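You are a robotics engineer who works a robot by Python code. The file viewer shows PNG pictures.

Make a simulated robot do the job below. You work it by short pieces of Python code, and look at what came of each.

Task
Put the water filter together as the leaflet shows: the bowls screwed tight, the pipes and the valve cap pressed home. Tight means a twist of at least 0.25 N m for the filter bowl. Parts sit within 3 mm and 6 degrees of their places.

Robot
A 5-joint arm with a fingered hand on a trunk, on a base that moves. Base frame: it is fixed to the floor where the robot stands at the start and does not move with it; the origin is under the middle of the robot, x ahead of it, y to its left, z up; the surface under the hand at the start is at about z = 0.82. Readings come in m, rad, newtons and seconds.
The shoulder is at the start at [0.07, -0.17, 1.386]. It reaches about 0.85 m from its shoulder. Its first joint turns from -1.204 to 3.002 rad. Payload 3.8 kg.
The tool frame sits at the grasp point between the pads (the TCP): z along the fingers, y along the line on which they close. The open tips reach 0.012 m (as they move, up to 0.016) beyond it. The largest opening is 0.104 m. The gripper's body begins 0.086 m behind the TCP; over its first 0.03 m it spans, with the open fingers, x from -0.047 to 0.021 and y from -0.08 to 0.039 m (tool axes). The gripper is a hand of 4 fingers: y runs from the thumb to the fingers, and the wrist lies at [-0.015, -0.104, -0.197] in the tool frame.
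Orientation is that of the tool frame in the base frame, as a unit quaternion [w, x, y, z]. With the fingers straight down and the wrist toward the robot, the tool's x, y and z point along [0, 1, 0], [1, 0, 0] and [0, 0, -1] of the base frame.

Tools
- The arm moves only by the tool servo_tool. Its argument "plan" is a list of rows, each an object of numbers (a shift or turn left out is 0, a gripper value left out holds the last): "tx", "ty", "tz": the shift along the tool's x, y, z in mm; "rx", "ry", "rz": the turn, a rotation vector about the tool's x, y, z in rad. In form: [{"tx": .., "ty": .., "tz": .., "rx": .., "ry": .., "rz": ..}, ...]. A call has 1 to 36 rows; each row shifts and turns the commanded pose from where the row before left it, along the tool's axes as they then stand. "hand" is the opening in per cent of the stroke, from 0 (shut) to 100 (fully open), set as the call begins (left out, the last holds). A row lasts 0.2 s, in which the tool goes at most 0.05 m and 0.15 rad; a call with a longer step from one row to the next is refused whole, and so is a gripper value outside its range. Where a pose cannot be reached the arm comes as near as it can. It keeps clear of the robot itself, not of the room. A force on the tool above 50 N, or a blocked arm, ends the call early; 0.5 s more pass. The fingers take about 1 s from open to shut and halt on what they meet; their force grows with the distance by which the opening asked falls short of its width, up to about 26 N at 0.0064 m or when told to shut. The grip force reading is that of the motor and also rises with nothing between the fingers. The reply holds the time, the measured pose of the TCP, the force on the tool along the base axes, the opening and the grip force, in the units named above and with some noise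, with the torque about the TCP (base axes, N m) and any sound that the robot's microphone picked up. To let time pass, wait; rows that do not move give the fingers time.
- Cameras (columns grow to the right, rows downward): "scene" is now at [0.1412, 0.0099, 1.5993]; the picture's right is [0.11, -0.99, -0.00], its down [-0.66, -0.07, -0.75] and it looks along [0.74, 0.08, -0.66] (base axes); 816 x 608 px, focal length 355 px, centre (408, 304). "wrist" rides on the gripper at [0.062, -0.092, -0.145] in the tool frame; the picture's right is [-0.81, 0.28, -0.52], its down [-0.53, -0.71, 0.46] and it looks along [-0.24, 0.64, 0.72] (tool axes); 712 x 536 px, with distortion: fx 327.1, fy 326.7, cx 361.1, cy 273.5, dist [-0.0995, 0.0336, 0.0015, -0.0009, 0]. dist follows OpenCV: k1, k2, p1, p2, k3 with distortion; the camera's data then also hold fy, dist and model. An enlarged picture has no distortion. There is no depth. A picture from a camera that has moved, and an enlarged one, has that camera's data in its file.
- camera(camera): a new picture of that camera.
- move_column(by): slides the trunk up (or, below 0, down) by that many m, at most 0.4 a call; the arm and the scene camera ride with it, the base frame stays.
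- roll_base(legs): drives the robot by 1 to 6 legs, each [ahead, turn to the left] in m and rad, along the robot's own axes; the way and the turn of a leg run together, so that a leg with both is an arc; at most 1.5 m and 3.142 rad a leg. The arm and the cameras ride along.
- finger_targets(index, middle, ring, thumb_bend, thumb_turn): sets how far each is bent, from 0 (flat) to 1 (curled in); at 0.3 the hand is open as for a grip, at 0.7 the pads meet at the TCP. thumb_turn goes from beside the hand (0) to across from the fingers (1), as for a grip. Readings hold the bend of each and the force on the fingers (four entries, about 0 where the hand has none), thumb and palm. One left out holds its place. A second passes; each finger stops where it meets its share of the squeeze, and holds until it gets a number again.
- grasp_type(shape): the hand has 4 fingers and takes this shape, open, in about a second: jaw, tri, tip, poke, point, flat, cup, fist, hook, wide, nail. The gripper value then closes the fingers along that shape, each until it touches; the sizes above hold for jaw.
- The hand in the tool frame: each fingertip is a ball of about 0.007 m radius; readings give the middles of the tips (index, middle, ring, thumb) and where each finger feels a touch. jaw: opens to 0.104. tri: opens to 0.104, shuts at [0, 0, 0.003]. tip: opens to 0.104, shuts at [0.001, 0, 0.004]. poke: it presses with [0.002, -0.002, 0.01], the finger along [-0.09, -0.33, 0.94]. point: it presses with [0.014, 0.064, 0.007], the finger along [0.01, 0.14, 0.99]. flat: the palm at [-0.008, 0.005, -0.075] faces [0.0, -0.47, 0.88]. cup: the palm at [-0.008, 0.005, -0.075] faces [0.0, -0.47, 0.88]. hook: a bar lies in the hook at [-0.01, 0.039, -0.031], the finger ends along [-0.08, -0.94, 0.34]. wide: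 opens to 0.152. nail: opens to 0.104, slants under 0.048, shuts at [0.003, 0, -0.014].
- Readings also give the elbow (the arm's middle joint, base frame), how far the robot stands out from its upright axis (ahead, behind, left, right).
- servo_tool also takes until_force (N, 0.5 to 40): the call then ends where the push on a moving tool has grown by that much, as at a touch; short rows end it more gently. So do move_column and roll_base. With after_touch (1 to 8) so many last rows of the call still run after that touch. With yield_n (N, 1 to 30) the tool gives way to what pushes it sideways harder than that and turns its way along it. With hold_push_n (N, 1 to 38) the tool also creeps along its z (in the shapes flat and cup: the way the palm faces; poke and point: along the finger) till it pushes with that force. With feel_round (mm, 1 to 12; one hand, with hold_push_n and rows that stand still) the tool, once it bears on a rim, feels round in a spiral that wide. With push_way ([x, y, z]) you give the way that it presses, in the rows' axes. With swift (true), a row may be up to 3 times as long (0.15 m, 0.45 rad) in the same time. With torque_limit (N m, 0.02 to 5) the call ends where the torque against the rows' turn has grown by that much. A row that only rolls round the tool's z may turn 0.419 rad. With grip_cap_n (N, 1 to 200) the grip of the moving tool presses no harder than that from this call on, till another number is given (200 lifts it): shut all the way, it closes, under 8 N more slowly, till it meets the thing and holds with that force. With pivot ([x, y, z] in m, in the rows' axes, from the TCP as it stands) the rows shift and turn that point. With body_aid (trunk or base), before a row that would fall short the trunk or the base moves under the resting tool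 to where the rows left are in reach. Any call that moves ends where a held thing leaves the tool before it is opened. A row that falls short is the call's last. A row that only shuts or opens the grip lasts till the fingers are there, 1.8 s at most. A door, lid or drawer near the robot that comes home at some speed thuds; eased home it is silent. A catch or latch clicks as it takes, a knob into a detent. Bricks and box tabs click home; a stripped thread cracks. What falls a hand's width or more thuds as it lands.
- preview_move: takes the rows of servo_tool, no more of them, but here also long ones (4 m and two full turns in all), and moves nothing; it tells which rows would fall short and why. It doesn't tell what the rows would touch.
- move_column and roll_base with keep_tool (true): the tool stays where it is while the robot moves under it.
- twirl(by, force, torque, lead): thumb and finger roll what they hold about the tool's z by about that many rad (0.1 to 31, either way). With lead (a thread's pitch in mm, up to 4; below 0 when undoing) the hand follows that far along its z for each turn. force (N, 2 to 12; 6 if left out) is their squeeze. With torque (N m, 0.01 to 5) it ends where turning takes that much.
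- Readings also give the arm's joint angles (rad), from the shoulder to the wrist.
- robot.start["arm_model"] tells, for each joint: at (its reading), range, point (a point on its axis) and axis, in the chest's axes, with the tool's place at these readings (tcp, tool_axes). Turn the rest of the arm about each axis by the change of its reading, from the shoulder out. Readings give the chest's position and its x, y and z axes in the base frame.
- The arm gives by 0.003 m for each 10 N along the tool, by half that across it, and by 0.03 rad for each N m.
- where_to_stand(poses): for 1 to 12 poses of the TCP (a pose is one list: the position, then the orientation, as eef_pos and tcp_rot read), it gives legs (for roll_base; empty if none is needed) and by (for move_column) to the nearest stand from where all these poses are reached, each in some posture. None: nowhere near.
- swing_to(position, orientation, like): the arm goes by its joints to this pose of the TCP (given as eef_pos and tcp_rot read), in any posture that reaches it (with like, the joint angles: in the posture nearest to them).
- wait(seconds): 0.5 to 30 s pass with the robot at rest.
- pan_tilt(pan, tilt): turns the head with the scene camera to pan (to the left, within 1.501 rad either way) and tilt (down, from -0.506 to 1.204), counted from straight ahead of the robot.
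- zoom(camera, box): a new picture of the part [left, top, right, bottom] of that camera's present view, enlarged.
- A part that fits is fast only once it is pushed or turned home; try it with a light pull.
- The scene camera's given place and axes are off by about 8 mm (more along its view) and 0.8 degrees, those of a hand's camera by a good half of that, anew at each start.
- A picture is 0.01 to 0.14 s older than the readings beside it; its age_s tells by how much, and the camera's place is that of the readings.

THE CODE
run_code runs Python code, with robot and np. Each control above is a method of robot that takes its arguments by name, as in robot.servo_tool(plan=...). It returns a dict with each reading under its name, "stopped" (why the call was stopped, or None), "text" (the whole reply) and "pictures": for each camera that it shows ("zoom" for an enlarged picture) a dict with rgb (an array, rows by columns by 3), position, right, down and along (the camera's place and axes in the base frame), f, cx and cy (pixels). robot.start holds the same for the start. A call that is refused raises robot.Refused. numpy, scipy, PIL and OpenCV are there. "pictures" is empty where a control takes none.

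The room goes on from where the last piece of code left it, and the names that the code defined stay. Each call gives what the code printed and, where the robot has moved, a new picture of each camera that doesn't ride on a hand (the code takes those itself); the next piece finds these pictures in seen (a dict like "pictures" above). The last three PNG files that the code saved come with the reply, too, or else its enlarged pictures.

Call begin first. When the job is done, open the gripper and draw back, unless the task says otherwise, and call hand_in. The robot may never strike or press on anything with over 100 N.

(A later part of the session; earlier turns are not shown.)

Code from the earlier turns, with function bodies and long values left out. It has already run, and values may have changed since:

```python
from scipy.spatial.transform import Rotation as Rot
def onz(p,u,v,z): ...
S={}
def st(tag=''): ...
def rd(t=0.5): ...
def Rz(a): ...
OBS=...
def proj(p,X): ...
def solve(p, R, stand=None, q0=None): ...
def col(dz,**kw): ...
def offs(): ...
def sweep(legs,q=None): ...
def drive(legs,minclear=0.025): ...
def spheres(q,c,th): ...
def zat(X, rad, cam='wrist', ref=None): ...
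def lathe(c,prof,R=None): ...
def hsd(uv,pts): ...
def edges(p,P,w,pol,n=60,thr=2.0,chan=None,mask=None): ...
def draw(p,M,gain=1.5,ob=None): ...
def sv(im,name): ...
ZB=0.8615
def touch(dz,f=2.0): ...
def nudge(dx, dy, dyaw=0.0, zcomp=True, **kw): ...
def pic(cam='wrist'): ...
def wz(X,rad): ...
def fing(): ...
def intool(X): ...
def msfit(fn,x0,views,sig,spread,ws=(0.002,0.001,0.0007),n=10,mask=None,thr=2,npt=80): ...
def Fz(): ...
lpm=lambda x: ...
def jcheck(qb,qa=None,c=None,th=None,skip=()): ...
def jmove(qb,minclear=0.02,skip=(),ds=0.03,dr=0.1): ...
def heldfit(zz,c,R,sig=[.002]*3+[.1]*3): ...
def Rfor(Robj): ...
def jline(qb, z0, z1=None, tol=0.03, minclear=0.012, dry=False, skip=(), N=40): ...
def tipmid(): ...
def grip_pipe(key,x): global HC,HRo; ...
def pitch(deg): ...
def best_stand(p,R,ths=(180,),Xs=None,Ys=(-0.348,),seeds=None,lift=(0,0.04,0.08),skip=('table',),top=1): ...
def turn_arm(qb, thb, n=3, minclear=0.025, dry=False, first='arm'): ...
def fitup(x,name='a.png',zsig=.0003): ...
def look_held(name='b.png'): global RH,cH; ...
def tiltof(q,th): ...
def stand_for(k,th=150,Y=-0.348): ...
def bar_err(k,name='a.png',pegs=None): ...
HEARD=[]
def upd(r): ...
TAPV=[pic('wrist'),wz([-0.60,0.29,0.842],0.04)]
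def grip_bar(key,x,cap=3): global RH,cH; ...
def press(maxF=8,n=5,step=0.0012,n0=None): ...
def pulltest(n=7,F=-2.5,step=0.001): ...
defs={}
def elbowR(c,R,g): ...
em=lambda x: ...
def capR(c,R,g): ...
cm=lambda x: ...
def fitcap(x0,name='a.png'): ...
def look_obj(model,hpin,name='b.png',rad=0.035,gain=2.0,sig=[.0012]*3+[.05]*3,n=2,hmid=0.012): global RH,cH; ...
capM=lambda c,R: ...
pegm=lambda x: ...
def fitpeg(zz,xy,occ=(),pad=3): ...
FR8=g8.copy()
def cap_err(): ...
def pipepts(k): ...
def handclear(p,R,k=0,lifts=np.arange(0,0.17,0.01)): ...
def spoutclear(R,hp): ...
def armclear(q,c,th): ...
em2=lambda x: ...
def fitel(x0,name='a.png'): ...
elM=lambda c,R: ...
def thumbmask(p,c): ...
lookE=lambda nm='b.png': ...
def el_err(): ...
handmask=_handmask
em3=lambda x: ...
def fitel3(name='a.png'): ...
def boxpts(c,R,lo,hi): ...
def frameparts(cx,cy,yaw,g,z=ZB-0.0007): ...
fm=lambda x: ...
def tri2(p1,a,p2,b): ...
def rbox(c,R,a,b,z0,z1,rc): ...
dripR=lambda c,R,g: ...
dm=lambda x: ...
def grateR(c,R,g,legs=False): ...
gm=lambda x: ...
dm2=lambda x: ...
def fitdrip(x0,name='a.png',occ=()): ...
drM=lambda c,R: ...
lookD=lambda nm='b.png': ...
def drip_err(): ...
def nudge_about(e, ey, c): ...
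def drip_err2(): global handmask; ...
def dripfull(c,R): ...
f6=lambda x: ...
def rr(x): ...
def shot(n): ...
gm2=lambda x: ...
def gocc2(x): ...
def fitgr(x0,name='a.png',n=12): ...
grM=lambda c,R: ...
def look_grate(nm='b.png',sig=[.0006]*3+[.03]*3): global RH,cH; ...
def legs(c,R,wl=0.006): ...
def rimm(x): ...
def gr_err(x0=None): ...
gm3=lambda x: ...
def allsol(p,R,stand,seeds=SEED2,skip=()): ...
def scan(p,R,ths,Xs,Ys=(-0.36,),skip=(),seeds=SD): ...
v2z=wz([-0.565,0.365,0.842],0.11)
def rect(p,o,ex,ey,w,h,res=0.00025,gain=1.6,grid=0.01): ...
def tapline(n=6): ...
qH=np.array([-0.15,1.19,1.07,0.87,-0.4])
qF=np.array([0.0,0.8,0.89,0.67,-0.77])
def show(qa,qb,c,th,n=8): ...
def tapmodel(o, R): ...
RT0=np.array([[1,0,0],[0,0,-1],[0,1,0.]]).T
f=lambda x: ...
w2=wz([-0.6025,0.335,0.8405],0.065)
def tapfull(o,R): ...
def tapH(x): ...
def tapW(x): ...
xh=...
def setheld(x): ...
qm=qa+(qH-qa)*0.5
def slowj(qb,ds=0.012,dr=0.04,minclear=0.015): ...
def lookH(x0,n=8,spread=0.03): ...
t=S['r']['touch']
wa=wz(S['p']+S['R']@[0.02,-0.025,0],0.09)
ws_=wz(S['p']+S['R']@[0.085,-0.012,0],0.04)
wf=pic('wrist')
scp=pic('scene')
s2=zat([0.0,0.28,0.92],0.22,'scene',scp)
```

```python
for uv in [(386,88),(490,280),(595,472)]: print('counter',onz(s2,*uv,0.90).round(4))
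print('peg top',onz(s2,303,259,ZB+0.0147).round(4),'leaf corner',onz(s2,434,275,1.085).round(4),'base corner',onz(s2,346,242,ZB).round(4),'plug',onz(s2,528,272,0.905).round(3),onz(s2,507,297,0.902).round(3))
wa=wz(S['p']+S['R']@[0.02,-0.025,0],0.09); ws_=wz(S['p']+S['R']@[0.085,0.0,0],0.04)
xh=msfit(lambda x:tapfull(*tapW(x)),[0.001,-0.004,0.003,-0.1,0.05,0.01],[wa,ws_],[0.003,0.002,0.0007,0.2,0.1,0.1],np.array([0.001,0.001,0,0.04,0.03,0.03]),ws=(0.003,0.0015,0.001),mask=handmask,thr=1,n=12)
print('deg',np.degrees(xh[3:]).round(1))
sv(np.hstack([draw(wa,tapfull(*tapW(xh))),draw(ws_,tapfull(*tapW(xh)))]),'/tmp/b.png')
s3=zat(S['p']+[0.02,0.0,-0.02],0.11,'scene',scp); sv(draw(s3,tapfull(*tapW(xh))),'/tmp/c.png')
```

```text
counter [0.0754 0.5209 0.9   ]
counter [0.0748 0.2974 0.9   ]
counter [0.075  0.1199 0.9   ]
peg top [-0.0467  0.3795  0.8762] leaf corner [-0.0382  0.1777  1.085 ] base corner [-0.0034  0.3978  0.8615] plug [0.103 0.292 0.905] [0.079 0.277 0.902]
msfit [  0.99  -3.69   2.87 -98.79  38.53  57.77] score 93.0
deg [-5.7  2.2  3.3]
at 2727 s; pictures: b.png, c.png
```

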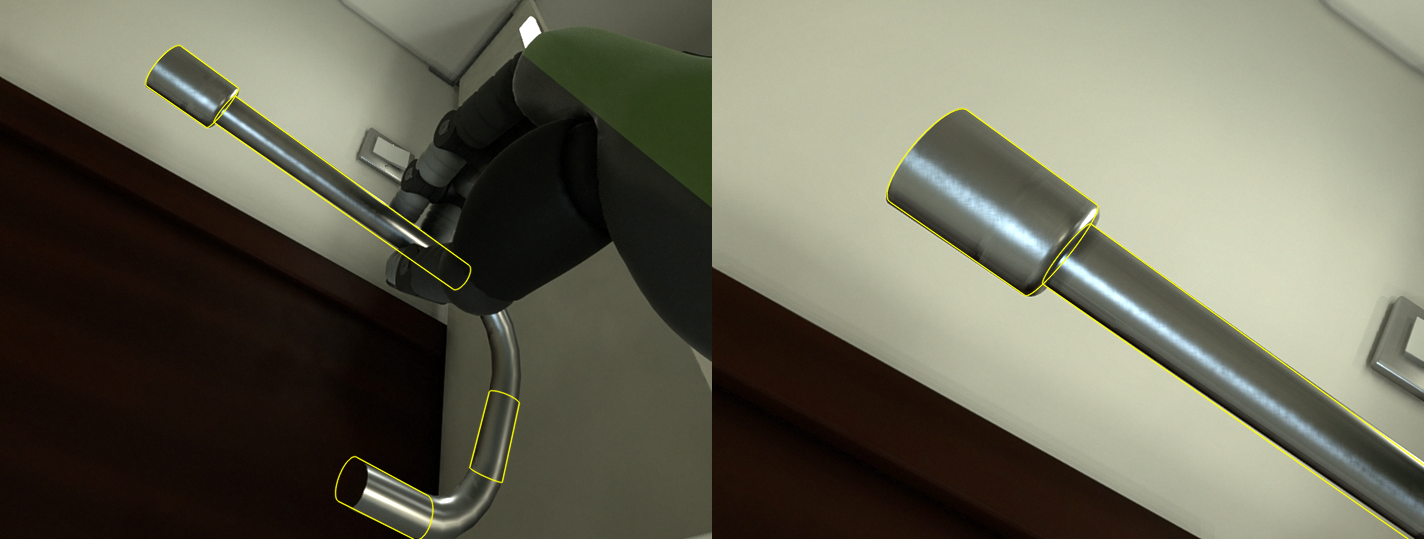

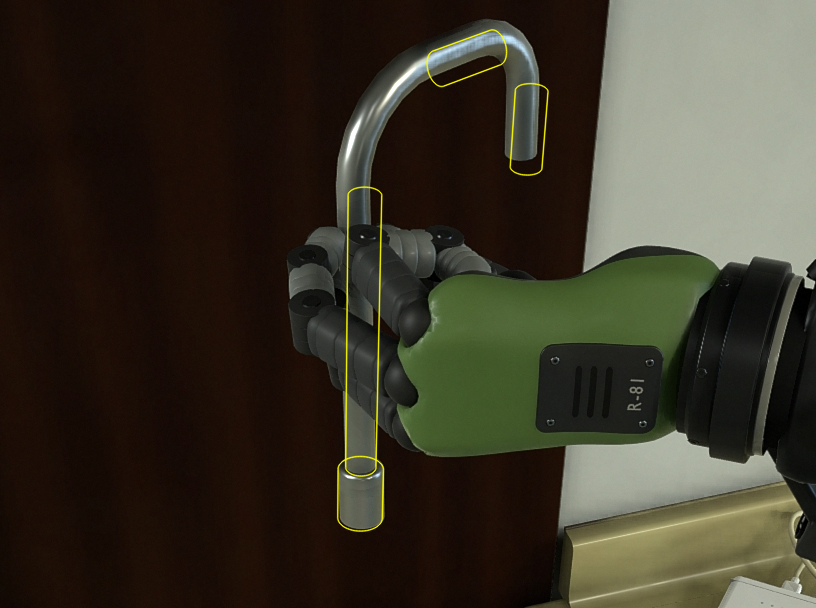

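```python
def fitv(fn,x0,views,ws=(0.003,0.0015,0.001),sig=None,xp=None,thr=1.0,masks=None,n=80,verbose=True):
    # fn(x, vi) -> model for view vi
    x=np.array(x0,float); xp=x.copy() if xp is None else np.array(xp,float); sig=np.array(sig,float)
    for w in ws:
        ob=[]
        for vi,p in enumerate(views):
            for k,m in enumerate(fn(x,vi)):
                e=edges(p,m[0],w,m[1],n=n,thr=thr,mask=masks[vi] if masks else None)
                if len(e)>5: ob.append((vi,k,e,np.linalg.norm(m[0].mean(0)-p['position'])/p['f']))
        def res(x):
            M=[fn(x,vi) for vi in range(len(views))]; return np.concatenate([hsd(proj(views[vi],M[vi][k][0]),e)*sc for vi,k,e,sc in ob])
        for it in range(5):
            f_=res(x); J=np.array([(res(x+1e-5*e)-f_)/1e-5 for e in np.eye(len(x))]).T
            wt=1/np.sqrt(1+(f_/(w*0.2))**2)/0.0015
            x=x+np.linalg.lstsq(np.vstack([J*wt[:,None],np.diag(1/sig)]),-np.r_[f_*wt,(x-xp)/sig],rcond=None)[0]
    f_=res(x)
    if verbose: print('fitv',np.round(x*1000,2),'n',len(f_),'med %.2f'%(np.median(np.abs(f_))*1000),'inl %.2f'%np.mean(np.abs(f_)<0.0004))
    return x
def fsc(x,vi,views):
    o,R=tapW(x[:6]); p=views[vi]
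    if np.linalg.norm(p['position']-S['p'])>0.4: o=o+p['right']*x[6]+p['down']*x[7]
    return tapfull(o,R)
# scene view alone, for the tilt in the picture
def nothand(p,c): return (c[:,1]<225)|(c[:,1]>430)
V=[wa,ws_,s3]
x1=fitv(lambda x,vi:fsc(x,vi,[s3]),np.r_[xh[:3],xh[3],xh[4]+0.02,xh[5]-0.035,-0.004,-0.002],[s3],sig=[1e-4,1e-4,1e-4,0.1,0.05,0.05,0.01,0.01],masks=[nothand],ws=(0.004,0.002,0.001))
x2=fitv(lambda x,vi:fsc(x,vi,V),np.r_[xh,x1[6:]],V,sig=[0.004,0.003,0.003,0.2,0.1,0.1,0.01,0.01],masks=[handmask,handmask,nothand],ws=(0.004,0.003,0.002,0.001))
print(np.degrees(x1[3:6]),np.degrees(x2[3:6]))
sv(np.hstack([draw(wa,fsc(x2,0,V)),draw(ws_,fsc(x2,1,V))]),'/tmp/b.png'); sv(np.hstack([draw(s3,fsc(x1,2,V)),draw(s3,fsc(x2,2,V))]),'/tmp/c.png')
```

```text
fitv [  0.99  -3.69   2.87 -71.37  84.1   44.54  -3.25  -2.45] n 206 med 0.12 inl 0.91
fitv [  0.06  -4.17   3.52 -74.63  78.16  41.25  -3.18  -0.97] n 530 med 0.15 inl 0.83
[-4.0891  4.8186  2.5522] [-4.276   4.4781  2.3634]
at 2727 s; pictures: b.png, c.png
```

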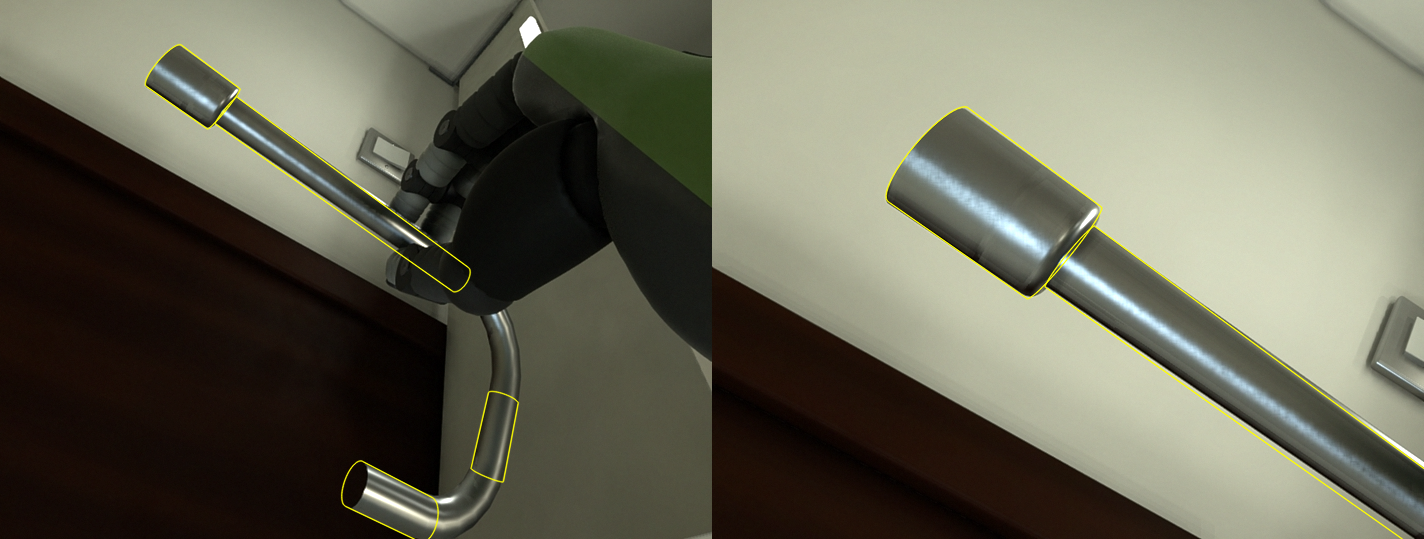

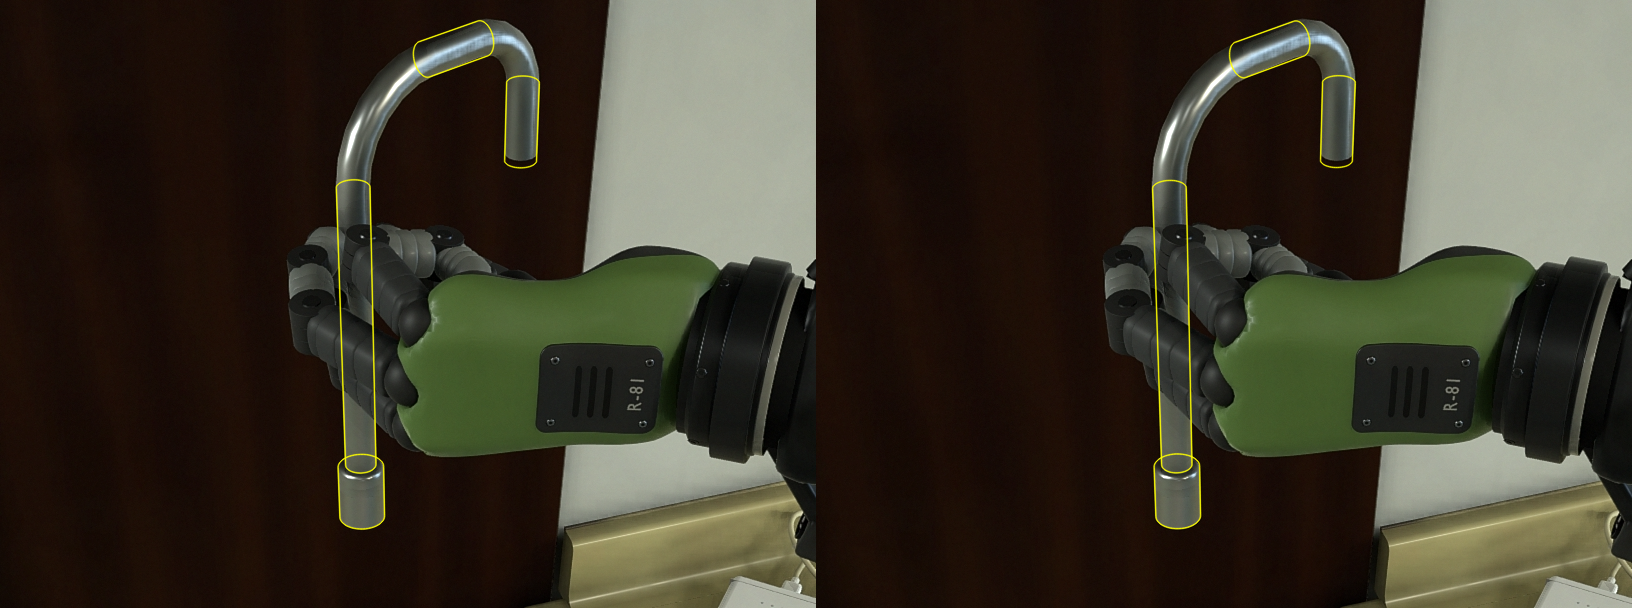

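```python
xh=x2[:6].copy(); setheld(xh)
print(OBS['counter'](np.array([[0.05,0.2,0.88],[0.2,0.2,0.95]])),OBS['leaf'](np.array([[0.0,0.178,1.08],[0.0,0.1,0.95]])),OBS['stand'](np.array([[0.0,0.178,0.9]])))
def tapgoal(psi,h,xy=None):
    o,RHh=tapH(xh); Rt=Rz(np.radians(psi))@RHh.T; xy=FR8 if xy is None else xy
    return np.array([xy[0],xy[1],ZB+h])-Rt@o,Rt
stand=(S['c'][0],S['c'][1],S['th'])
for psi in (-6,-4,-2,0,2,4):
    p,Rt=tapgoal(psi,0.0)
    for o in allsol(p,Rt,stand,[qF],skip=('low','table')):
        P,r=spheres(o[3],[*stand[:2],o[2]],stand[2]); 
        print(psi,o,'cam',P[28].round(3),'wrist',P[27].round(3),'counter %.3f'%(OBS['counter'](P)-r).min(),'leaf',(OBS['leaf'](P)-r)[[27,29,30,31,32,33,34]].round(3))
```

```text
[0.02 0.05] [0.0303 0.03  ] [0.115]
-6 ((-0.0058, 'leaf', 30), 0.059, 1.42, array([ 0.19,  0.67,  0.48,  0.9 , -1.  ])) cam [0.028 0.205 0.905] wrist [0.018 0.164 0.98 ] counter 0.023 leaf [ 0.021  0.021 -0.005 -0.     0.027  0.06   0.096]
-4 ((0.0028, 'leaf', 30), 0.063, 1.41, array([ 0.14,  0.7 ,  0.57,  0.87, -0.96])) cam [0.033 0.208 0.906] wrist [0.025 0.166 0.982] counter 0.018 leaf [0.027 0.027 0.003 0.006 0.031 0.064 0.099]
-2 ((0.0113, 'leaf', 30), 0.067, 1.39, array([ 0.09,  0.73,  0.65,  0.85, -0.92])) cam [0.039 0.208 0.897] wrist [0.032 0.167 0.973] counter 0.012 leaf [0.036 0.036 0.012 0.011 0.033 0.064 0.098]
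0 ((0.0071, 'counter', 28), 0.072, 1.38, array([ 0.05,  0.77,  0.72,  0.83, -0.88])) cam [0.046 0.213 0.904] wrist [0.041 0.171 0.98 ] counter 0.005 leaf [0.043 0.043 0.021 0.02  0.04  0.069 0.102]
2 ((0.0014, 'counter', 28), 0.077, 1.36, array([ 0.02,  0.8 ,  0.78,  0.83, -0.85])) cam [0.047 0.217 0.897] wrist [0.044 0.174 0.973] counter 0.004 leaf [0.049 0.049 0.026 0.023 0.039 0.067 0.099]
4 ((-0.0042, 'counter', 28), 0.083, 1.35, array([-0.01,  0.84,  0.82,  0.83, -0.81])) cam [0.056 0.22  0.902] wrist [0.054 0.177 0.978] counter -0.005 leaf [0.058 0.058 0.036 0.032 0.047 0.072 0.103]
at 2727 s; pictures: none, as the robot has not moved
```

```python
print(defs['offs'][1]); print(offs())
p,Rt=tapgoal(-0.5,0.0); s=solve(p-offs(),Rt,q0=qF); qG=s[0]; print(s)
show(S['q'],qG,S['c'],S['th'],4)
print(slowj(S['q']+(qG-S['q'])*0.6,minclear=0.02)); st(); fing()
scp=pic('scene'); s2=zat([0.0,0.28,1.05],0.22,'scene',scp); sv(np.clip(s2['rgb']*1.6,0,255).astype(np.uint8),'/tmp/c.png')
```

```text
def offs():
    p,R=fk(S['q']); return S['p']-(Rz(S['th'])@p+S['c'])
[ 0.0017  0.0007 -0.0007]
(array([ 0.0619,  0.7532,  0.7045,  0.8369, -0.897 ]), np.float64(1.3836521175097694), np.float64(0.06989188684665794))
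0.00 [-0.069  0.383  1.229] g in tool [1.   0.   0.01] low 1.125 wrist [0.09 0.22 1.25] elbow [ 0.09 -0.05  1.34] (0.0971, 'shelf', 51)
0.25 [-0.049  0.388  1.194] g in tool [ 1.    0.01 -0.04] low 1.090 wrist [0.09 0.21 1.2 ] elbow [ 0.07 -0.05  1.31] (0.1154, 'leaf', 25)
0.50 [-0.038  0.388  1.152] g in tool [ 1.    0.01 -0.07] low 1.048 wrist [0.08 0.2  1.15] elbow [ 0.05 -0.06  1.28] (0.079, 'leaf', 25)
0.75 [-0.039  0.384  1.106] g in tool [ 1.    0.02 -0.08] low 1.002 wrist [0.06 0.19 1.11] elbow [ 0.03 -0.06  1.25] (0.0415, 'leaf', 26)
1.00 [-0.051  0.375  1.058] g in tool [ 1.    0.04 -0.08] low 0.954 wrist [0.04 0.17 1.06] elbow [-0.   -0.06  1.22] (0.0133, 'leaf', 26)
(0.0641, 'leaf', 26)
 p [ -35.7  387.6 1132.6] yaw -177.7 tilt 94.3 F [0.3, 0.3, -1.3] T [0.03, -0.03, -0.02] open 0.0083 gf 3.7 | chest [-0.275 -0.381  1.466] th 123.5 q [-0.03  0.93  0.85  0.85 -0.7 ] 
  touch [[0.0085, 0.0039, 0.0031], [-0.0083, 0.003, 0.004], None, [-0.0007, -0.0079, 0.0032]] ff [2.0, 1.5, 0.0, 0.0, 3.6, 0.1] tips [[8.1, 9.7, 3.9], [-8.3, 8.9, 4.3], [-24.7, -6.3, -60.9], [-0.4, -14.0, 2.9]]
at 2730 s; pictures: scene, c.png
```

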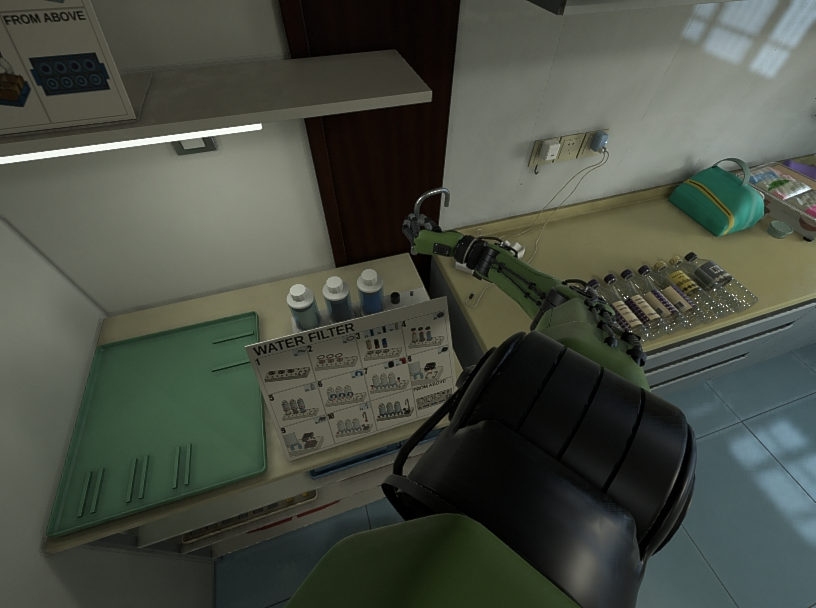

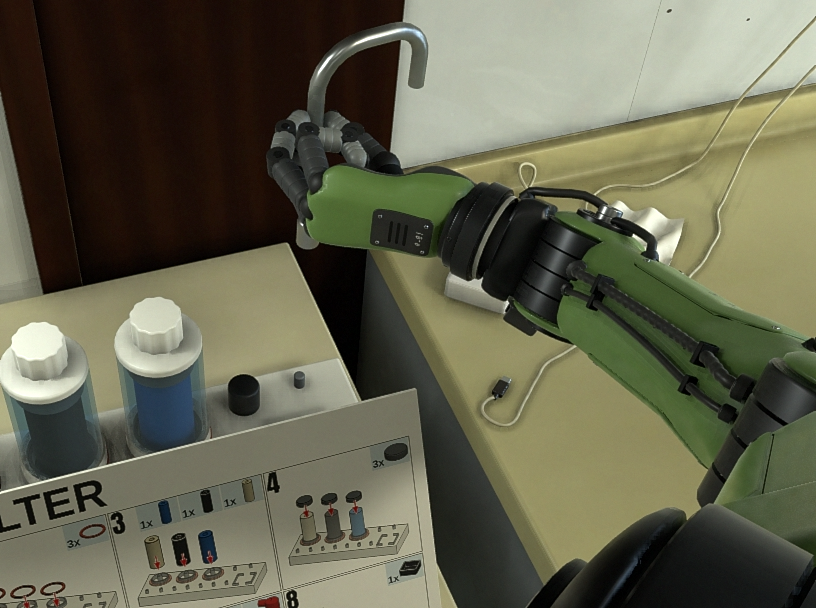

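```python
print(slowj(qG,minclear=0.01)); rd(); st(); fing()
scp=pic('scene'); s2=zat([-0.01,0.28,1.0],0.17,'scene',scp); sv(np.clip(s2['rgb']*1.6,0,255).astype(np.uint8),'/tmp/c.png')
wf=pic('wrist'); sv(draw(wf,tapfull(*tapW(xh))+[(lathe([FR8[0],FR8[1],ZB],[(0.00493,0),(0.00493,0.0147)]),0)]),'/tmp/a.png')
```

```text
(0.0138, 'leaf', 26)
 p [ -51.1  375.8 1057.8] yaw 175.0 tilt 94.7 F [-0.22, -0.16, -0.51] T [0.02, 0.02, 0.01] open 0.0083 gf 3.0 | chest [-0.275 -0.381  1.466] th 123.5 q [ 0.06  0.75  0.7   0.84 -0.9 ] 
  touch [[0.009, 0.004, 0.0031], [-0.0082, 0.0026, 0.0036], None, [-0.0002, -0.0076, 0.0034]] ff [1.9, 1.6, 0.0, 0.1, 3.6, 0.1] tips [[8.1, 9.7, 3.9], [-8.3, 8.9, 4.3], [-24.7, -6.3, -60.9], [-0.4, -14.0, 2.9]]
at 2732 s; pictures: scene, c.png, a.png
```

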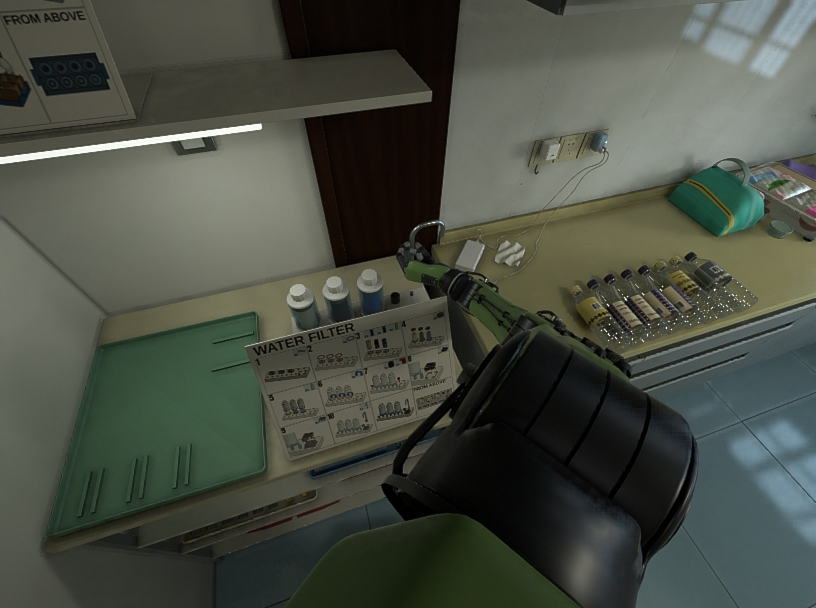

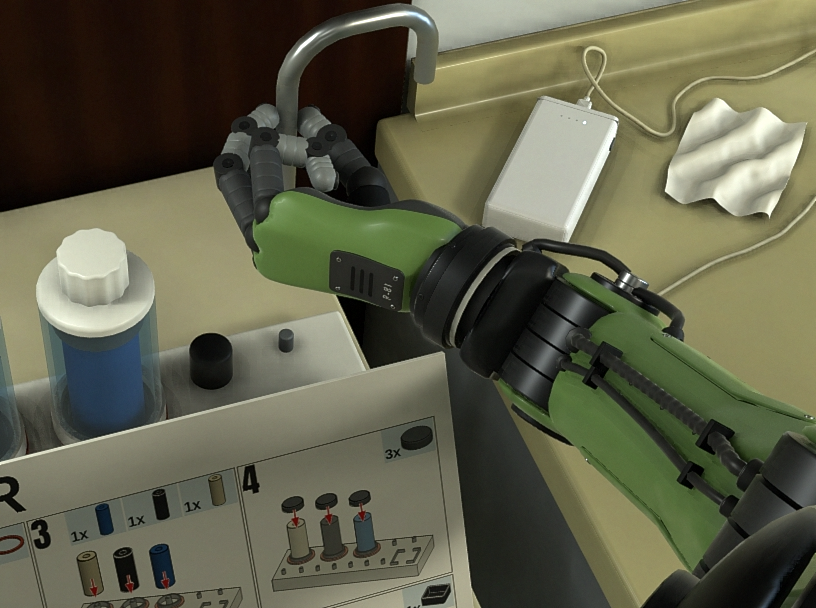

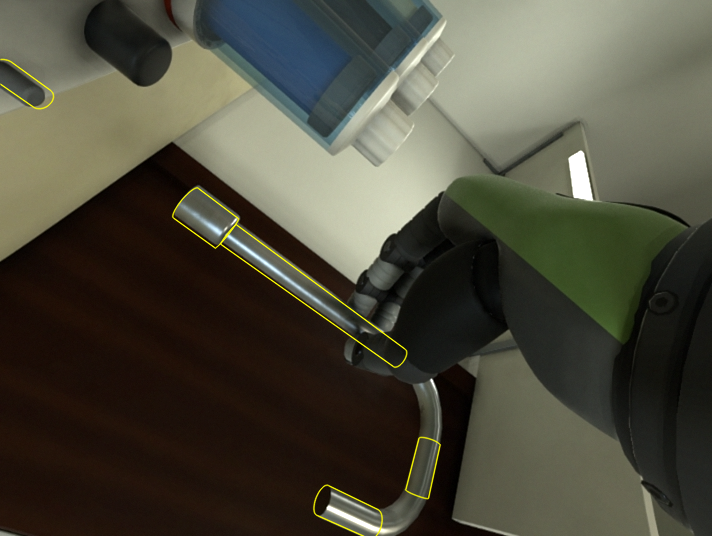

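```python
o,Rw=tapW(xh); print(o,Rw[:,2])
touch(0.03,2.5); st()
wA=wz([FR8[0],FR8[1],ZB+0.03],0.045)
touch(tapW(xh)[0][2]-ZB-0.025,2.5); rd(); st(); fing()
wB=wz([FR8[0],FR8[1],ZB+0.025],0.035); wa=wz(S['p']+S['R']@[0.02,-0.025,0],0.09)
scp=pic('scene'); s3=zat([FR8[0]+0.02,FR8[1],0.96],0.11,'scene',scp)
PEG=lambda xy:[(lathe([xy[0],xy[1],ZB],[(0.00493,0),(0.00493,0.0147)]),0)]
sv(np.hstack([draw(wA,PEG(FR8)),draw(wB,tapfull(*tapW(xh))+PEG(FR8))]),'/tmp/a.png'); sv(draw(s3,tapfull(*tapW(xh))+PEG(FR8)),'/tmp/c.png')
```

```text
[-0.0464  0.3792  0.9462] [-0.0024 -0.0022  1.    ]
 p [ -49.6  375.8 1027.1] yaw 175.3 tilt 94.8 F [0.0, 0.1, -0.1] T [0.01, 0.02, 0.03] open 0.0083 gf 3.4 | chest [-0.274 -0.379  1.437] th 123.5 q [ 0.06  0.75  0.7   0.84 -0.9 ] 
 p [-52.7 375.2 997.9] yaw 175.0 tilt 94.7 F [0.34, 0.14, -0.46] T [0.02, -0.04, 0.01] open 0.0083 gf 3.1 | chest [-0.275 -0.38   1.41 ] th 123.5 q [ 0.07  0.75  0.69  0.84 -0.91] 
  touch [[0.0093, 0.0036, 0.0033], [-0.0078, 0.0028, 0.0038], None, [0.0, -0.0076, 0.0026]] ff [2.0, 1.5, 0.0, 0.0, 3.5, 0.0] tips [[8.1, 9.7, 3.9], [-8.3, 8.9, 4.3], [-24.7, -6.3, -60.9], [-0.4, -14.0, 2.9]]
at 2738 s; pictures: scene, a.png, c.png
```

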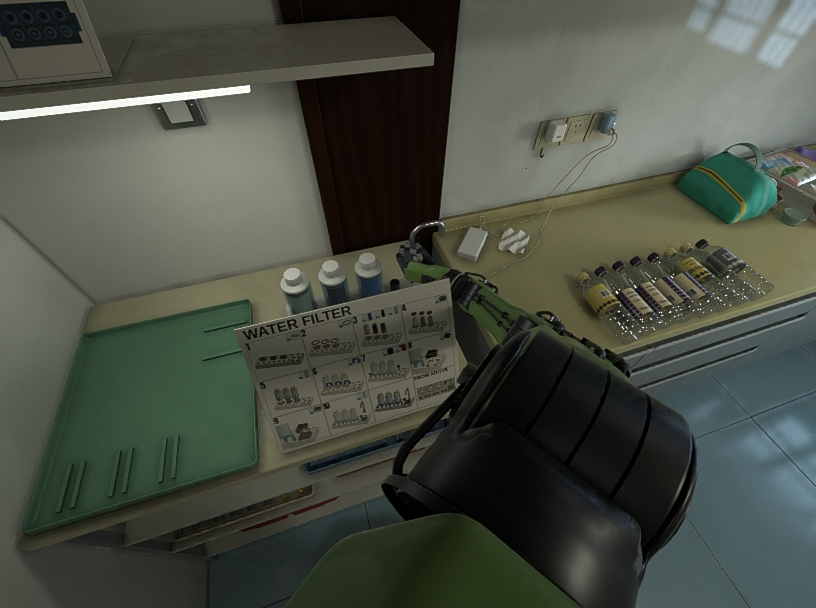

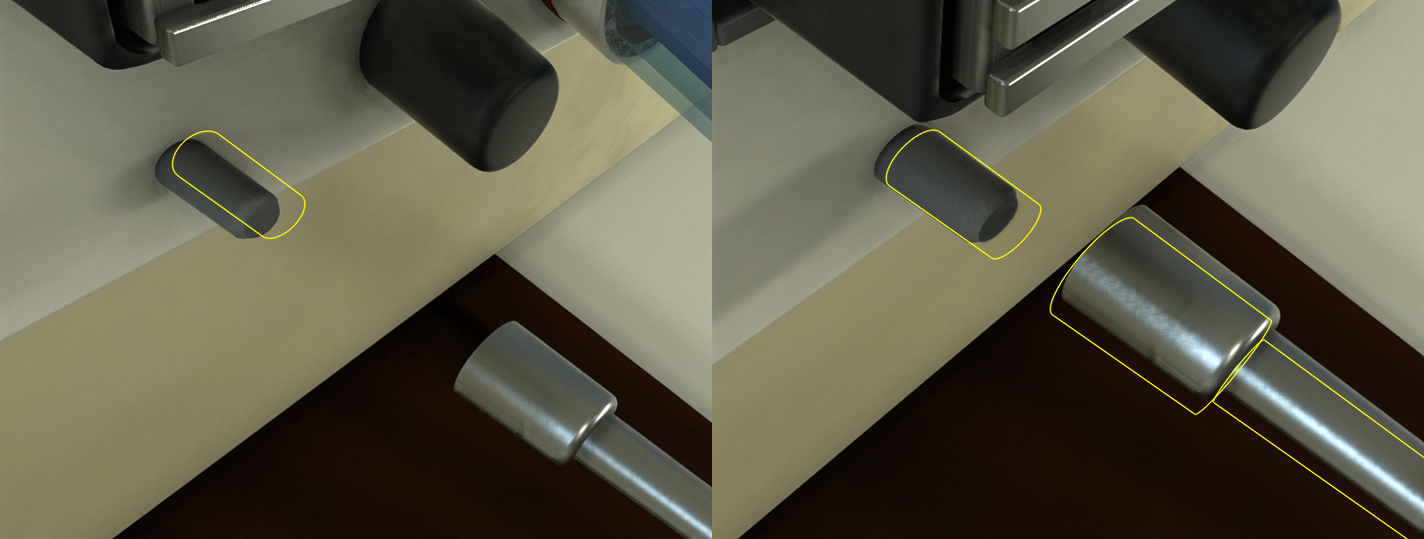

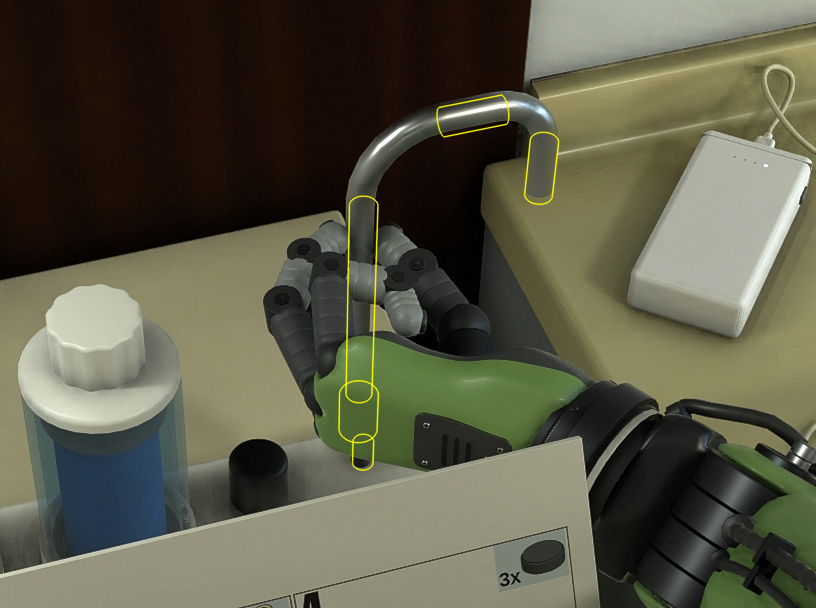

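```python
def sock(o,R,r=0.009,L=0.024,rt=0.006,top=0.138):
    return [(lathe(o,[(r-0.0003,0),(r,0.0003),(r,L-0.0012),(r-0.0012,L)],R),0),(lathe(o,[(rt,L+0.002),(rt,top)],R),0)]
# calibration on the rails (last rail view: w2 was taken with the tap skew)
for vw,x0 in ((v2z,[-0.6025,0.2678,0]),(TAPV[1],[-0.6025,0.269,0]),(w2,[-0.5865,0.270,0.165])):
    xx=fitv(lambda x,vi:sock([x[0],x[1],0.8403],Rz(x[2])@RT0,x[3],x[4],x[5],0.09),x0+[0.009,0.024,0.006],[vw],sig=[0.005,0.005,0.05,0.002,0.003,0.002],ws=(0.002,0.001,0.0006),n=140)
o,Rw=tapW(xh)
for r_ in (0.0088,0.009):
    xs=fitv(lambda x,vi:sock(x[:3],Rot.from_rotvec([x[3],x[4],0]).as_matrix(),r_,x[5],x[6],0.05),np.r_[o+[-0.002,0,0],0,0,0.024,0.006],[wB],sig=[0.01,0.01,0.01,0.02,0.02,0.002,0.002],ws=(0.003,0.0015,0.0007,0.0005),n=140)
def pegch(c,r=0.00493,h=0.0147,ch=0.0012): return [(lathe(c,[(r,0),(r,h-ch*1.5),(r-ch,h)]),0)]
for vw in (wA,wB):
    xp=fitv(lambda x,vi:pegch(x[:3],0.00493,x[3],x[4]),[FR8[0],FR8[1],ZB-0.002,0.0147,0.0012],[vw],sig=[0.01,0.01,0.01,0.002,0.001],ws=(0.003,0.0015,0.0007,0.0005),n=140)
sv(draw(wB,pegch(xp[:3],0.00493,xp[3],xp[4])+sock(xs[:3],Rot.from_rotvec([xs[3],xs[4],0]).as_matrix(),r_,xs[5],xs[6],0.05)),'/tmp/a.png'); print(wB['position'],o)
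```

```text
fitv [-602.45  268.26    6.07    8.94   23.63    5.85] n 223 med 0.06 inl 0.92
fitv [-603.09  270.22    3.06    8.97   22.32    5.66] n 216 med 0.03 inl 0.99
fitv [-585.58  270.11  155.01    8.98   22.89    5.95] n 253 med 0.03 inl 0.98
fitv [-50.7  377.66 885.84  -3.8    4.45  22.8    5.74] n 240 med 0.05 inl 0.96
fitv [-52.12 380.07 885.23  -3.65   4.58  22.87   5.84] n 240 med 0.03 inl 0.96
fitv [-43.31 380.59 860.13  14.05   1.16] n 137 med 0.02 inl 0.98
fitv [-46.09 380.35 859.14  14.07   1.14] n 140 med 0.02 inl 1.00
[0.0353 0.2319 0.9266] [-0.0482  0.3786  0.8863]
at 2738 s; pictures: a.png
```

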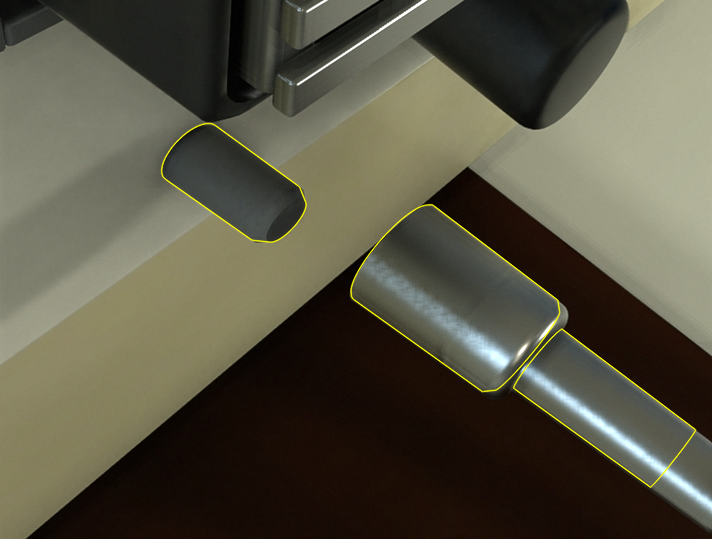

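```python
def rel(xs0=None,xp0=None,show=True):
    global xs,xp,wB
    wB=wz([FR8[0],FR8[1],ZB+0.02],0.033)
    o=S['p']+S['R']@oS
    xs=fitv(lambda x,vi:sock(x[:3],Rot.from_rotvec([x[3],x[4],0]).as_matrix(),0.00897,0.0229,0.00584,0.05),np.r_[o,0,0],[wB],sig=[0.01,0.01,0.01,0.03,0.03],ws=(0.003,0.0015,0.0007,0.0005),n=140)
    xp=fitv(lambda x,vi:pegch(x[:3],0.00493,0.01407,0.00115),[-0.0455,0.3804,0.8595],[wB],sig=[0.01,0.01,0.01],ws=(0.003,0.0015,0.0007,0.0005),n=140)
    sv(draw(wB,pegch(xp[:3],0.00493,0.01407,0.00115)+sock(xs[:3],Rot.from_rotvec([xs[3],xs[4],0]).as_matrix(),0.00897,0.0229,0.00584,0.05)),'/tmp/a.png')
    d=xp[:3]-xs[:3]; u=xp[:3]-wB['position']; u[2]=0; u/=np.linalg.norm(u)
    print('peg-sock',(d*1000).round(2),'depth %.2f lat %.2f'%(d@u*1000,(d@np.cross([0,0,1],u))*1000),'tilt',np.degrees(xs[3:5]).round(2)); return d
oS=intool([-0.0519,0.3797,0.8853])
print(nudge(0.0058,0.0007)); rd(); st(); fing()
d=rel()
```

```text
0.0026118056630587416
 p [-44.3 376.7 998.2] yaw 175.0 tilt 94.9 F [0.11, -0.17, -0.94] T [-0.02, 0.02, 0.02] open 0.0083 gf 3.6 | chest [-0.275 -0.38   1.406] th 123.5 q [ 0.07  0.76  0.68  0.85 -0.89] 
  touch [[0.0088, 0.004, 0.0035], [-0.008, 0.0032, 0.0038], None, [-0.0002, -0.0082, 0.0029]] ff [2.0, 1.4, 0.0, 0.1, 3.5, 0.0] tips [[8.1, 9.7, 3.9], [-8.3, 8.9, 4.3], [-24.7, -6.3, -60.9], [-0.4, -14.0, 2.9]]
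fitv [-43.73 381.35 885.61  -5.5    5.09] n 216 med 0.03 inl 1.00
fitv [-44.89 381.21 859.29] n 140 med 0.02 inl 1.00
peg-sock [ -1.16  -0.14 -26.31] depth 0.47 lat 1.07 tilt [-0.32  0.29]
at 2740 s; pictures: scene, a.png
```

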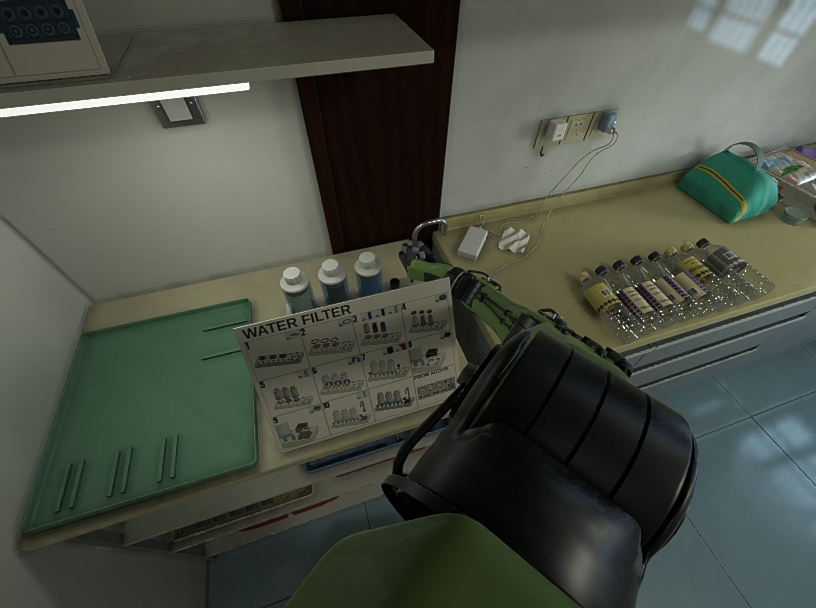

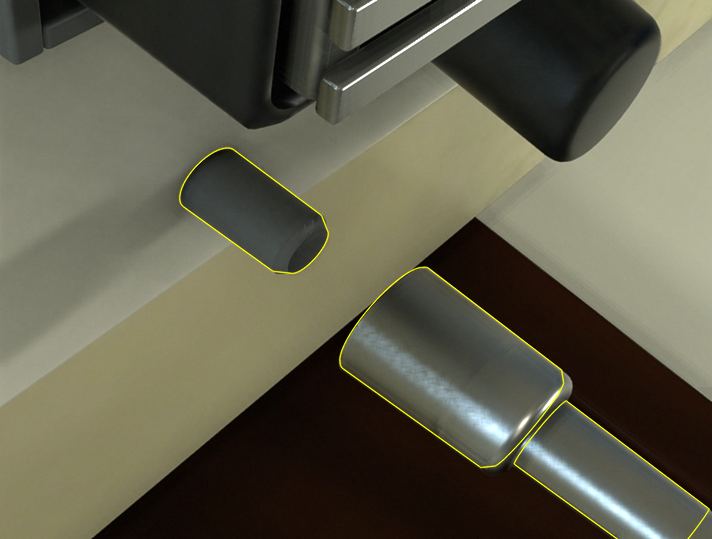

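```python
oS=intool(xs[:3])
nudge(-0.0009,0.0); touch(0.009,2.0); rd(); st(); fing()
d=rel()
```

```text
p [-47.1 376.  989.4] yaw 175.0 tilt 94.8 F [0.17, -0.16, -0.79] T [-0.01, -0.01, 0.02] open 0.0083 gf 3.9 | chest [-0.274 -0.38   1.398] th 123.5 q [ 0.07  0.76  0.69  0.85 -0.9 ] 
  touch [[0.0095, 0.0035, 0.0029], [-0.0085, 0.0034, 0.0045], None, [-0.0004, -0.0078, 0.0029]] ff [2.0, 1.5, 0.0, 0.0, 3.5, 0.1] tips [[8.1, 9.7, 3.9], [-8.3, 8.9, 4.3], [-24.7, -6.3, -60.9], [-0.4, -14.0, 2.9]]
fitv [-46.67 380.22 876.85  -6.2    7.43] n 237 med 0.04 inl 0.98
fitv [-45.61 380.58 859.72] n 140 med 0.02 inl 1.00
peg-sock [  1.06   0.35 -17.13] depth -0.23 lat -1.09 tilt [-0.36  0.43]
at 2743 s; pictures: scene, a.png
```

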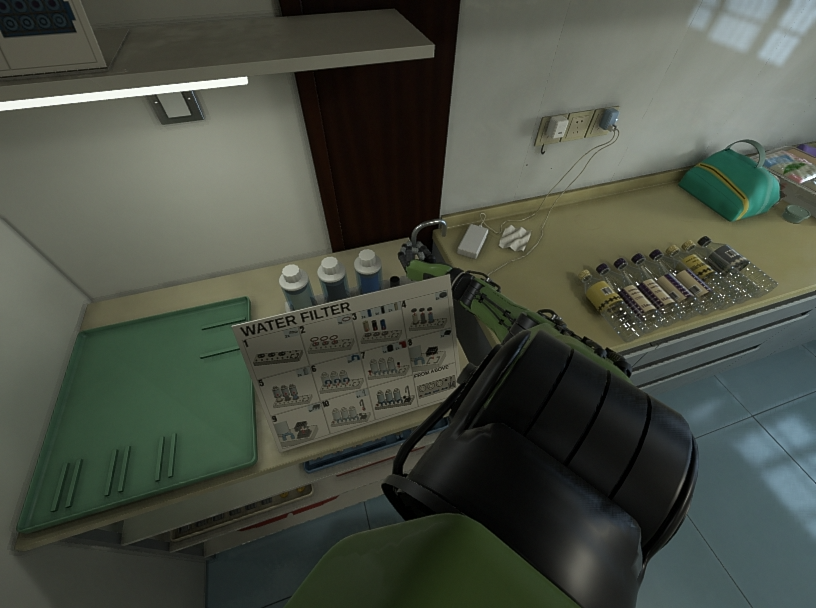

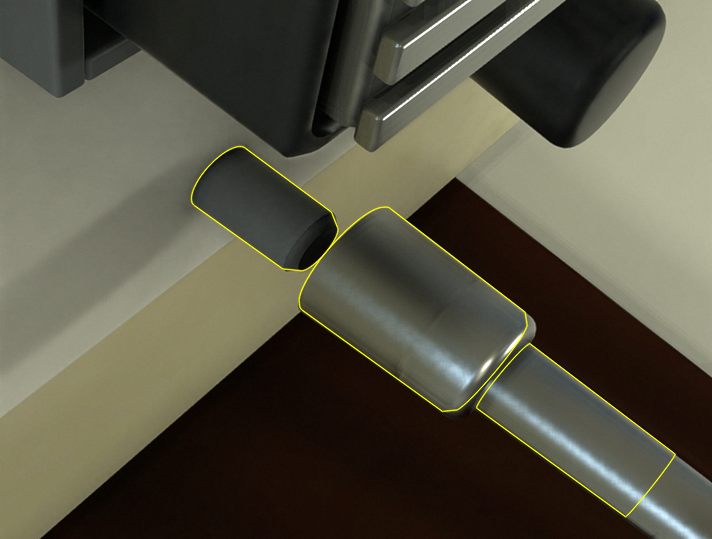

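```python
oS=intool(xs[:3])
nudge(0.0004,0.0002); rd(); d=rel()
if np.hypot(*d[:2])<0.0013:
    for k in range(4):
        col(-0.0018); rd(); st()
        if Fz()>0.5: break
    fing(); d=rel()
```

```text
fitv [-45.95 379.89 876.99  -4.26   9.22] n 234 med 0.05 inl 0.97
fitv [-45.49 380.32 859.72] n 140 med 0.02 inl 1.00
peg-sock [  0.46   0.42 -17.26] depth 0.13 lat -0.61 tilt [-0.24  0.53]
 p [-44.6 376.2 986.6] yaw 175.1 tilt 94.8 F [0.07, 0.02, -0.51] T [0.0, 0.0, 0.0] open 0.0083 gf 3.6 | chest [-0.274 -0.38   1.396] th 123.5 q [ 0.07  0.76  0.69  0.85 -0.89] 
 p [-45.2 376.6 986.2] yaw 175.0 tilt 94.7 F [-0.12, -0.19, -0.63] T [0.05, 0.0, 0.0] open 0.0083 gf 2.9 | chest [-0.275 -0.38   1.396] th 123.5 q [ 0.07  0.76  0.68  0.85 -0.9 ] 
 p [-44.7 374.5 984.2] yaw 175.0 tilt 94.7 F [0.1, -0.19, -0.18] T [0.0, -0.03, -0.03] open 0.0083 gf 3.5 | chest [-0.275 -0.38   1.393] th 123.5 q [ 0.07  0.76  0.69  0.85 -0.89] 
 p [-45.1 377.2 982.8] yaw 174.9 tilt 94.6 F [-0.05, 0.0, -0.81] T [0.02, -0.02, -0.01] open 0.0083 gf 3.5 | chest [-0.275 -0.38   1.393] th 123.5 q [ 0.07  0.76  0.68  0.85 -0.9 ] 
  touch [[0.0089, 0.0038, 0.0027], [-0.0082, 0.0027, 0.0042], None, [0.0003, -0.0085, 0.0022]] ff [2.0, 1.5, 0.0, 0.0, 3.6, 0.0] tips [[8.1, 9.7, 3.9], [-8.3, 8.9, 4.3], [-24.7, -6.3, -60.9], [-0.4, -14.0, 2.9]]
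fitv [-44.83 381.37 870.45  -6.48   7.85] n 238 med 0.05 inl 0.96
fitv [-44.64 380.09 860.03] n 44 med 0.12 inl 0.93
peg-sock [  0.18  -1.28 -10.42] depth -1.20 lat 0.50 tilt [-0.37  0.45]
at 2749 s; pictures: scene, a.png
```

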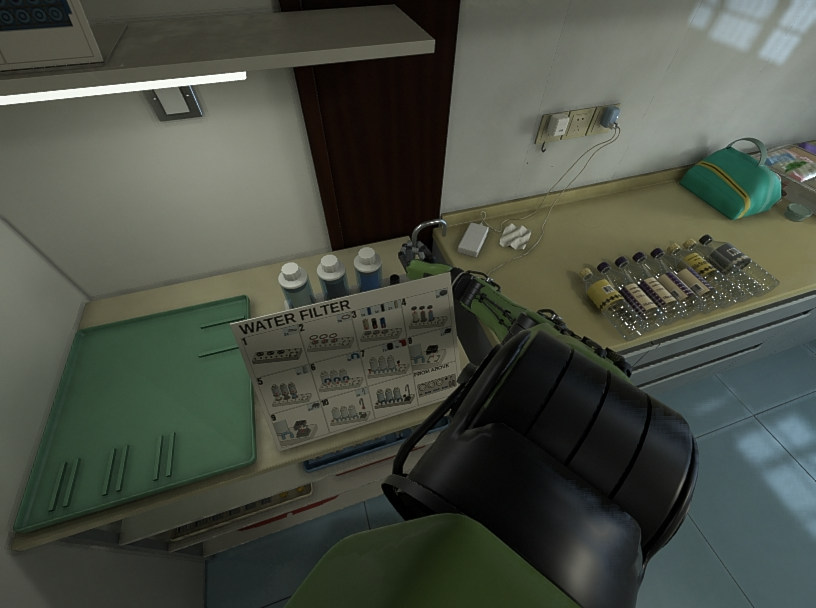

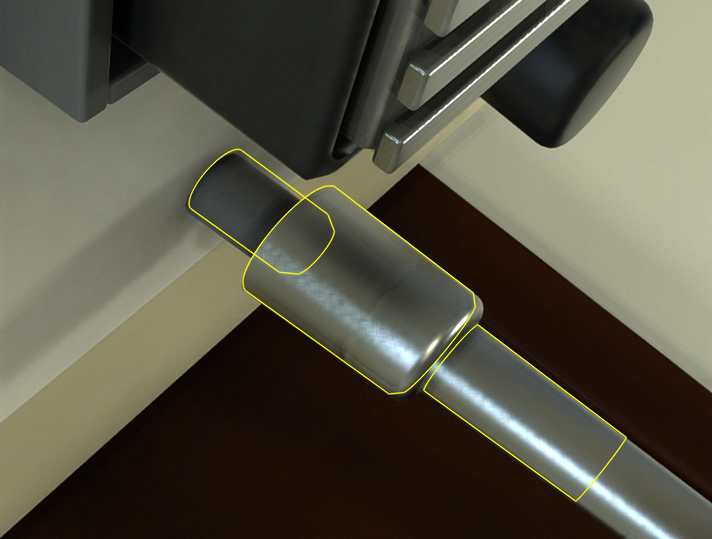

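```python
n0=len(HEARD)
for k in range(7):
    col(-0.0015); rd(0.8); st()
    if Fz()>0.15 or len(HEARD)>n0: break
fing(); print(HEARD[n0:])
wB=wz([FR8[0],FR8[1],ZB+0.02],0.033); o=S['p']+S['R']@oS
xs=fitv(lambda x,vi:sock(x[:3],Rot.from_rotvec([x[3],x[4],0]).as_matrix(),0.00897,0.0229,0.00584,0.05),np.r_[o,0,0],[wB],sig=[0.01,0.01,0.01,0.03,0.03],ws=(0.003,0.0015,0.0007,0.0005),n=140)
sv(np.hstack([draw(wB,[],gain=2),draw(wB,sock(xs[:3],Rot.from_rotvec([xs[3],xs[4],0]).as_matrix(),0.00897,0.0229,0.00584,0.05))]),'/tmp/a.png')
```

```text
p [-45.4 377.  981.2] yaw 175.0 tilt 94.8 F [-0.01, 0.27, -0.64] T [0.0, 0.02, 0.01] open 0.0083 gf 3.7 | chest [-0.274 -0.38   1.389] th 123.5 q [ 0.07  0.76  0.69  0.85 -0.89] 
 p [-44.6 376.1 978.8] yaw 175.0 tilt 94.8 F [0.02, -0.11, -0.69] T [0.04, -0.01, 0.04] open 0.0083 gf 3.8 | chest [-0.274 -0.38   1.389] th 123.5 q [ 0.07  0.76  0.68  0.85 -0.9 ] 
 p [-45.8 376.3 978.4] yaw 175.1 tilt 94.9 F [0.04, 0.26, -0.82] T [-0.01, 0.03, -0.03] open 0.0083 gf 3.3 | chest [-0.275 -0.379  1.386] th 123.5 q [ 0.07  0.76  0.69  0.85 -0.89] 
 p [-45.2 376.4 976.2] yaw 175.0 tilt 94.7 F [-0.08, 0.02, -0.58] T [-0.01, 0.0, -0.02] open 0.0083 gf 3.4 | chest [-0.275 -0.379  1.386] th 123.5 q [ 0.07  0.76  0.68  0.85 -0.9 ] 
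 p [-44.8 376.7 974.8] yaw 175.1 tilt 94.8 F [0.04, -0.05, -0.59] T [0.03, -0.02, 0.02] open 0.0083 gf 3.8 | chest [-0.275 -0.38   1.383] th 123.5 q [ 0.06  0.76  0.69  0.85 -0.89] 
 p [-44.9 376.5 973.2] yaw 174.9 tilt 94.7 F [0.02, -0.4, -0.55] T [0.01, -0.03, -0.02] open 0.0083 gf 3.4 | chest [-0.275 -0.38   1.383] th 123.5 q [ 0.07  0.76  0.68  0.85 -0.9 ] 
 p [-45.6 376.1 972. ] yaw 174.9 tilt 94.8 F [0.16, -0.05, -0.65] T [0.0, -0.04, 0.01] open 0.0083 gf 3.8 | chest [-0.275 -0.38   1.38 ] th 123.5 q [ 0.07  0.76  0.69  0.85 -0.89] 
  touch [[0.0079, 0.004, 0.0036], [-0.0082, 0.0038, 0.0038], None, [-0.0003, -0.0078, 0.0038]] ff [2.0, 1.5, 0.0, 0.0, 3.5, 0.0] tips [[8.1, 9.7, 3.9], [-8.3, 8.9, 4.3], [-24.7, -6.3, -60.9], [-0.4, -14.0, 2.9]]
[]
fitv [-45.94 381.28 859.44  -5.56   4.59] n 204 med 0.07 inl 0.97
at 2759 s; pictures: scene, a.png
```

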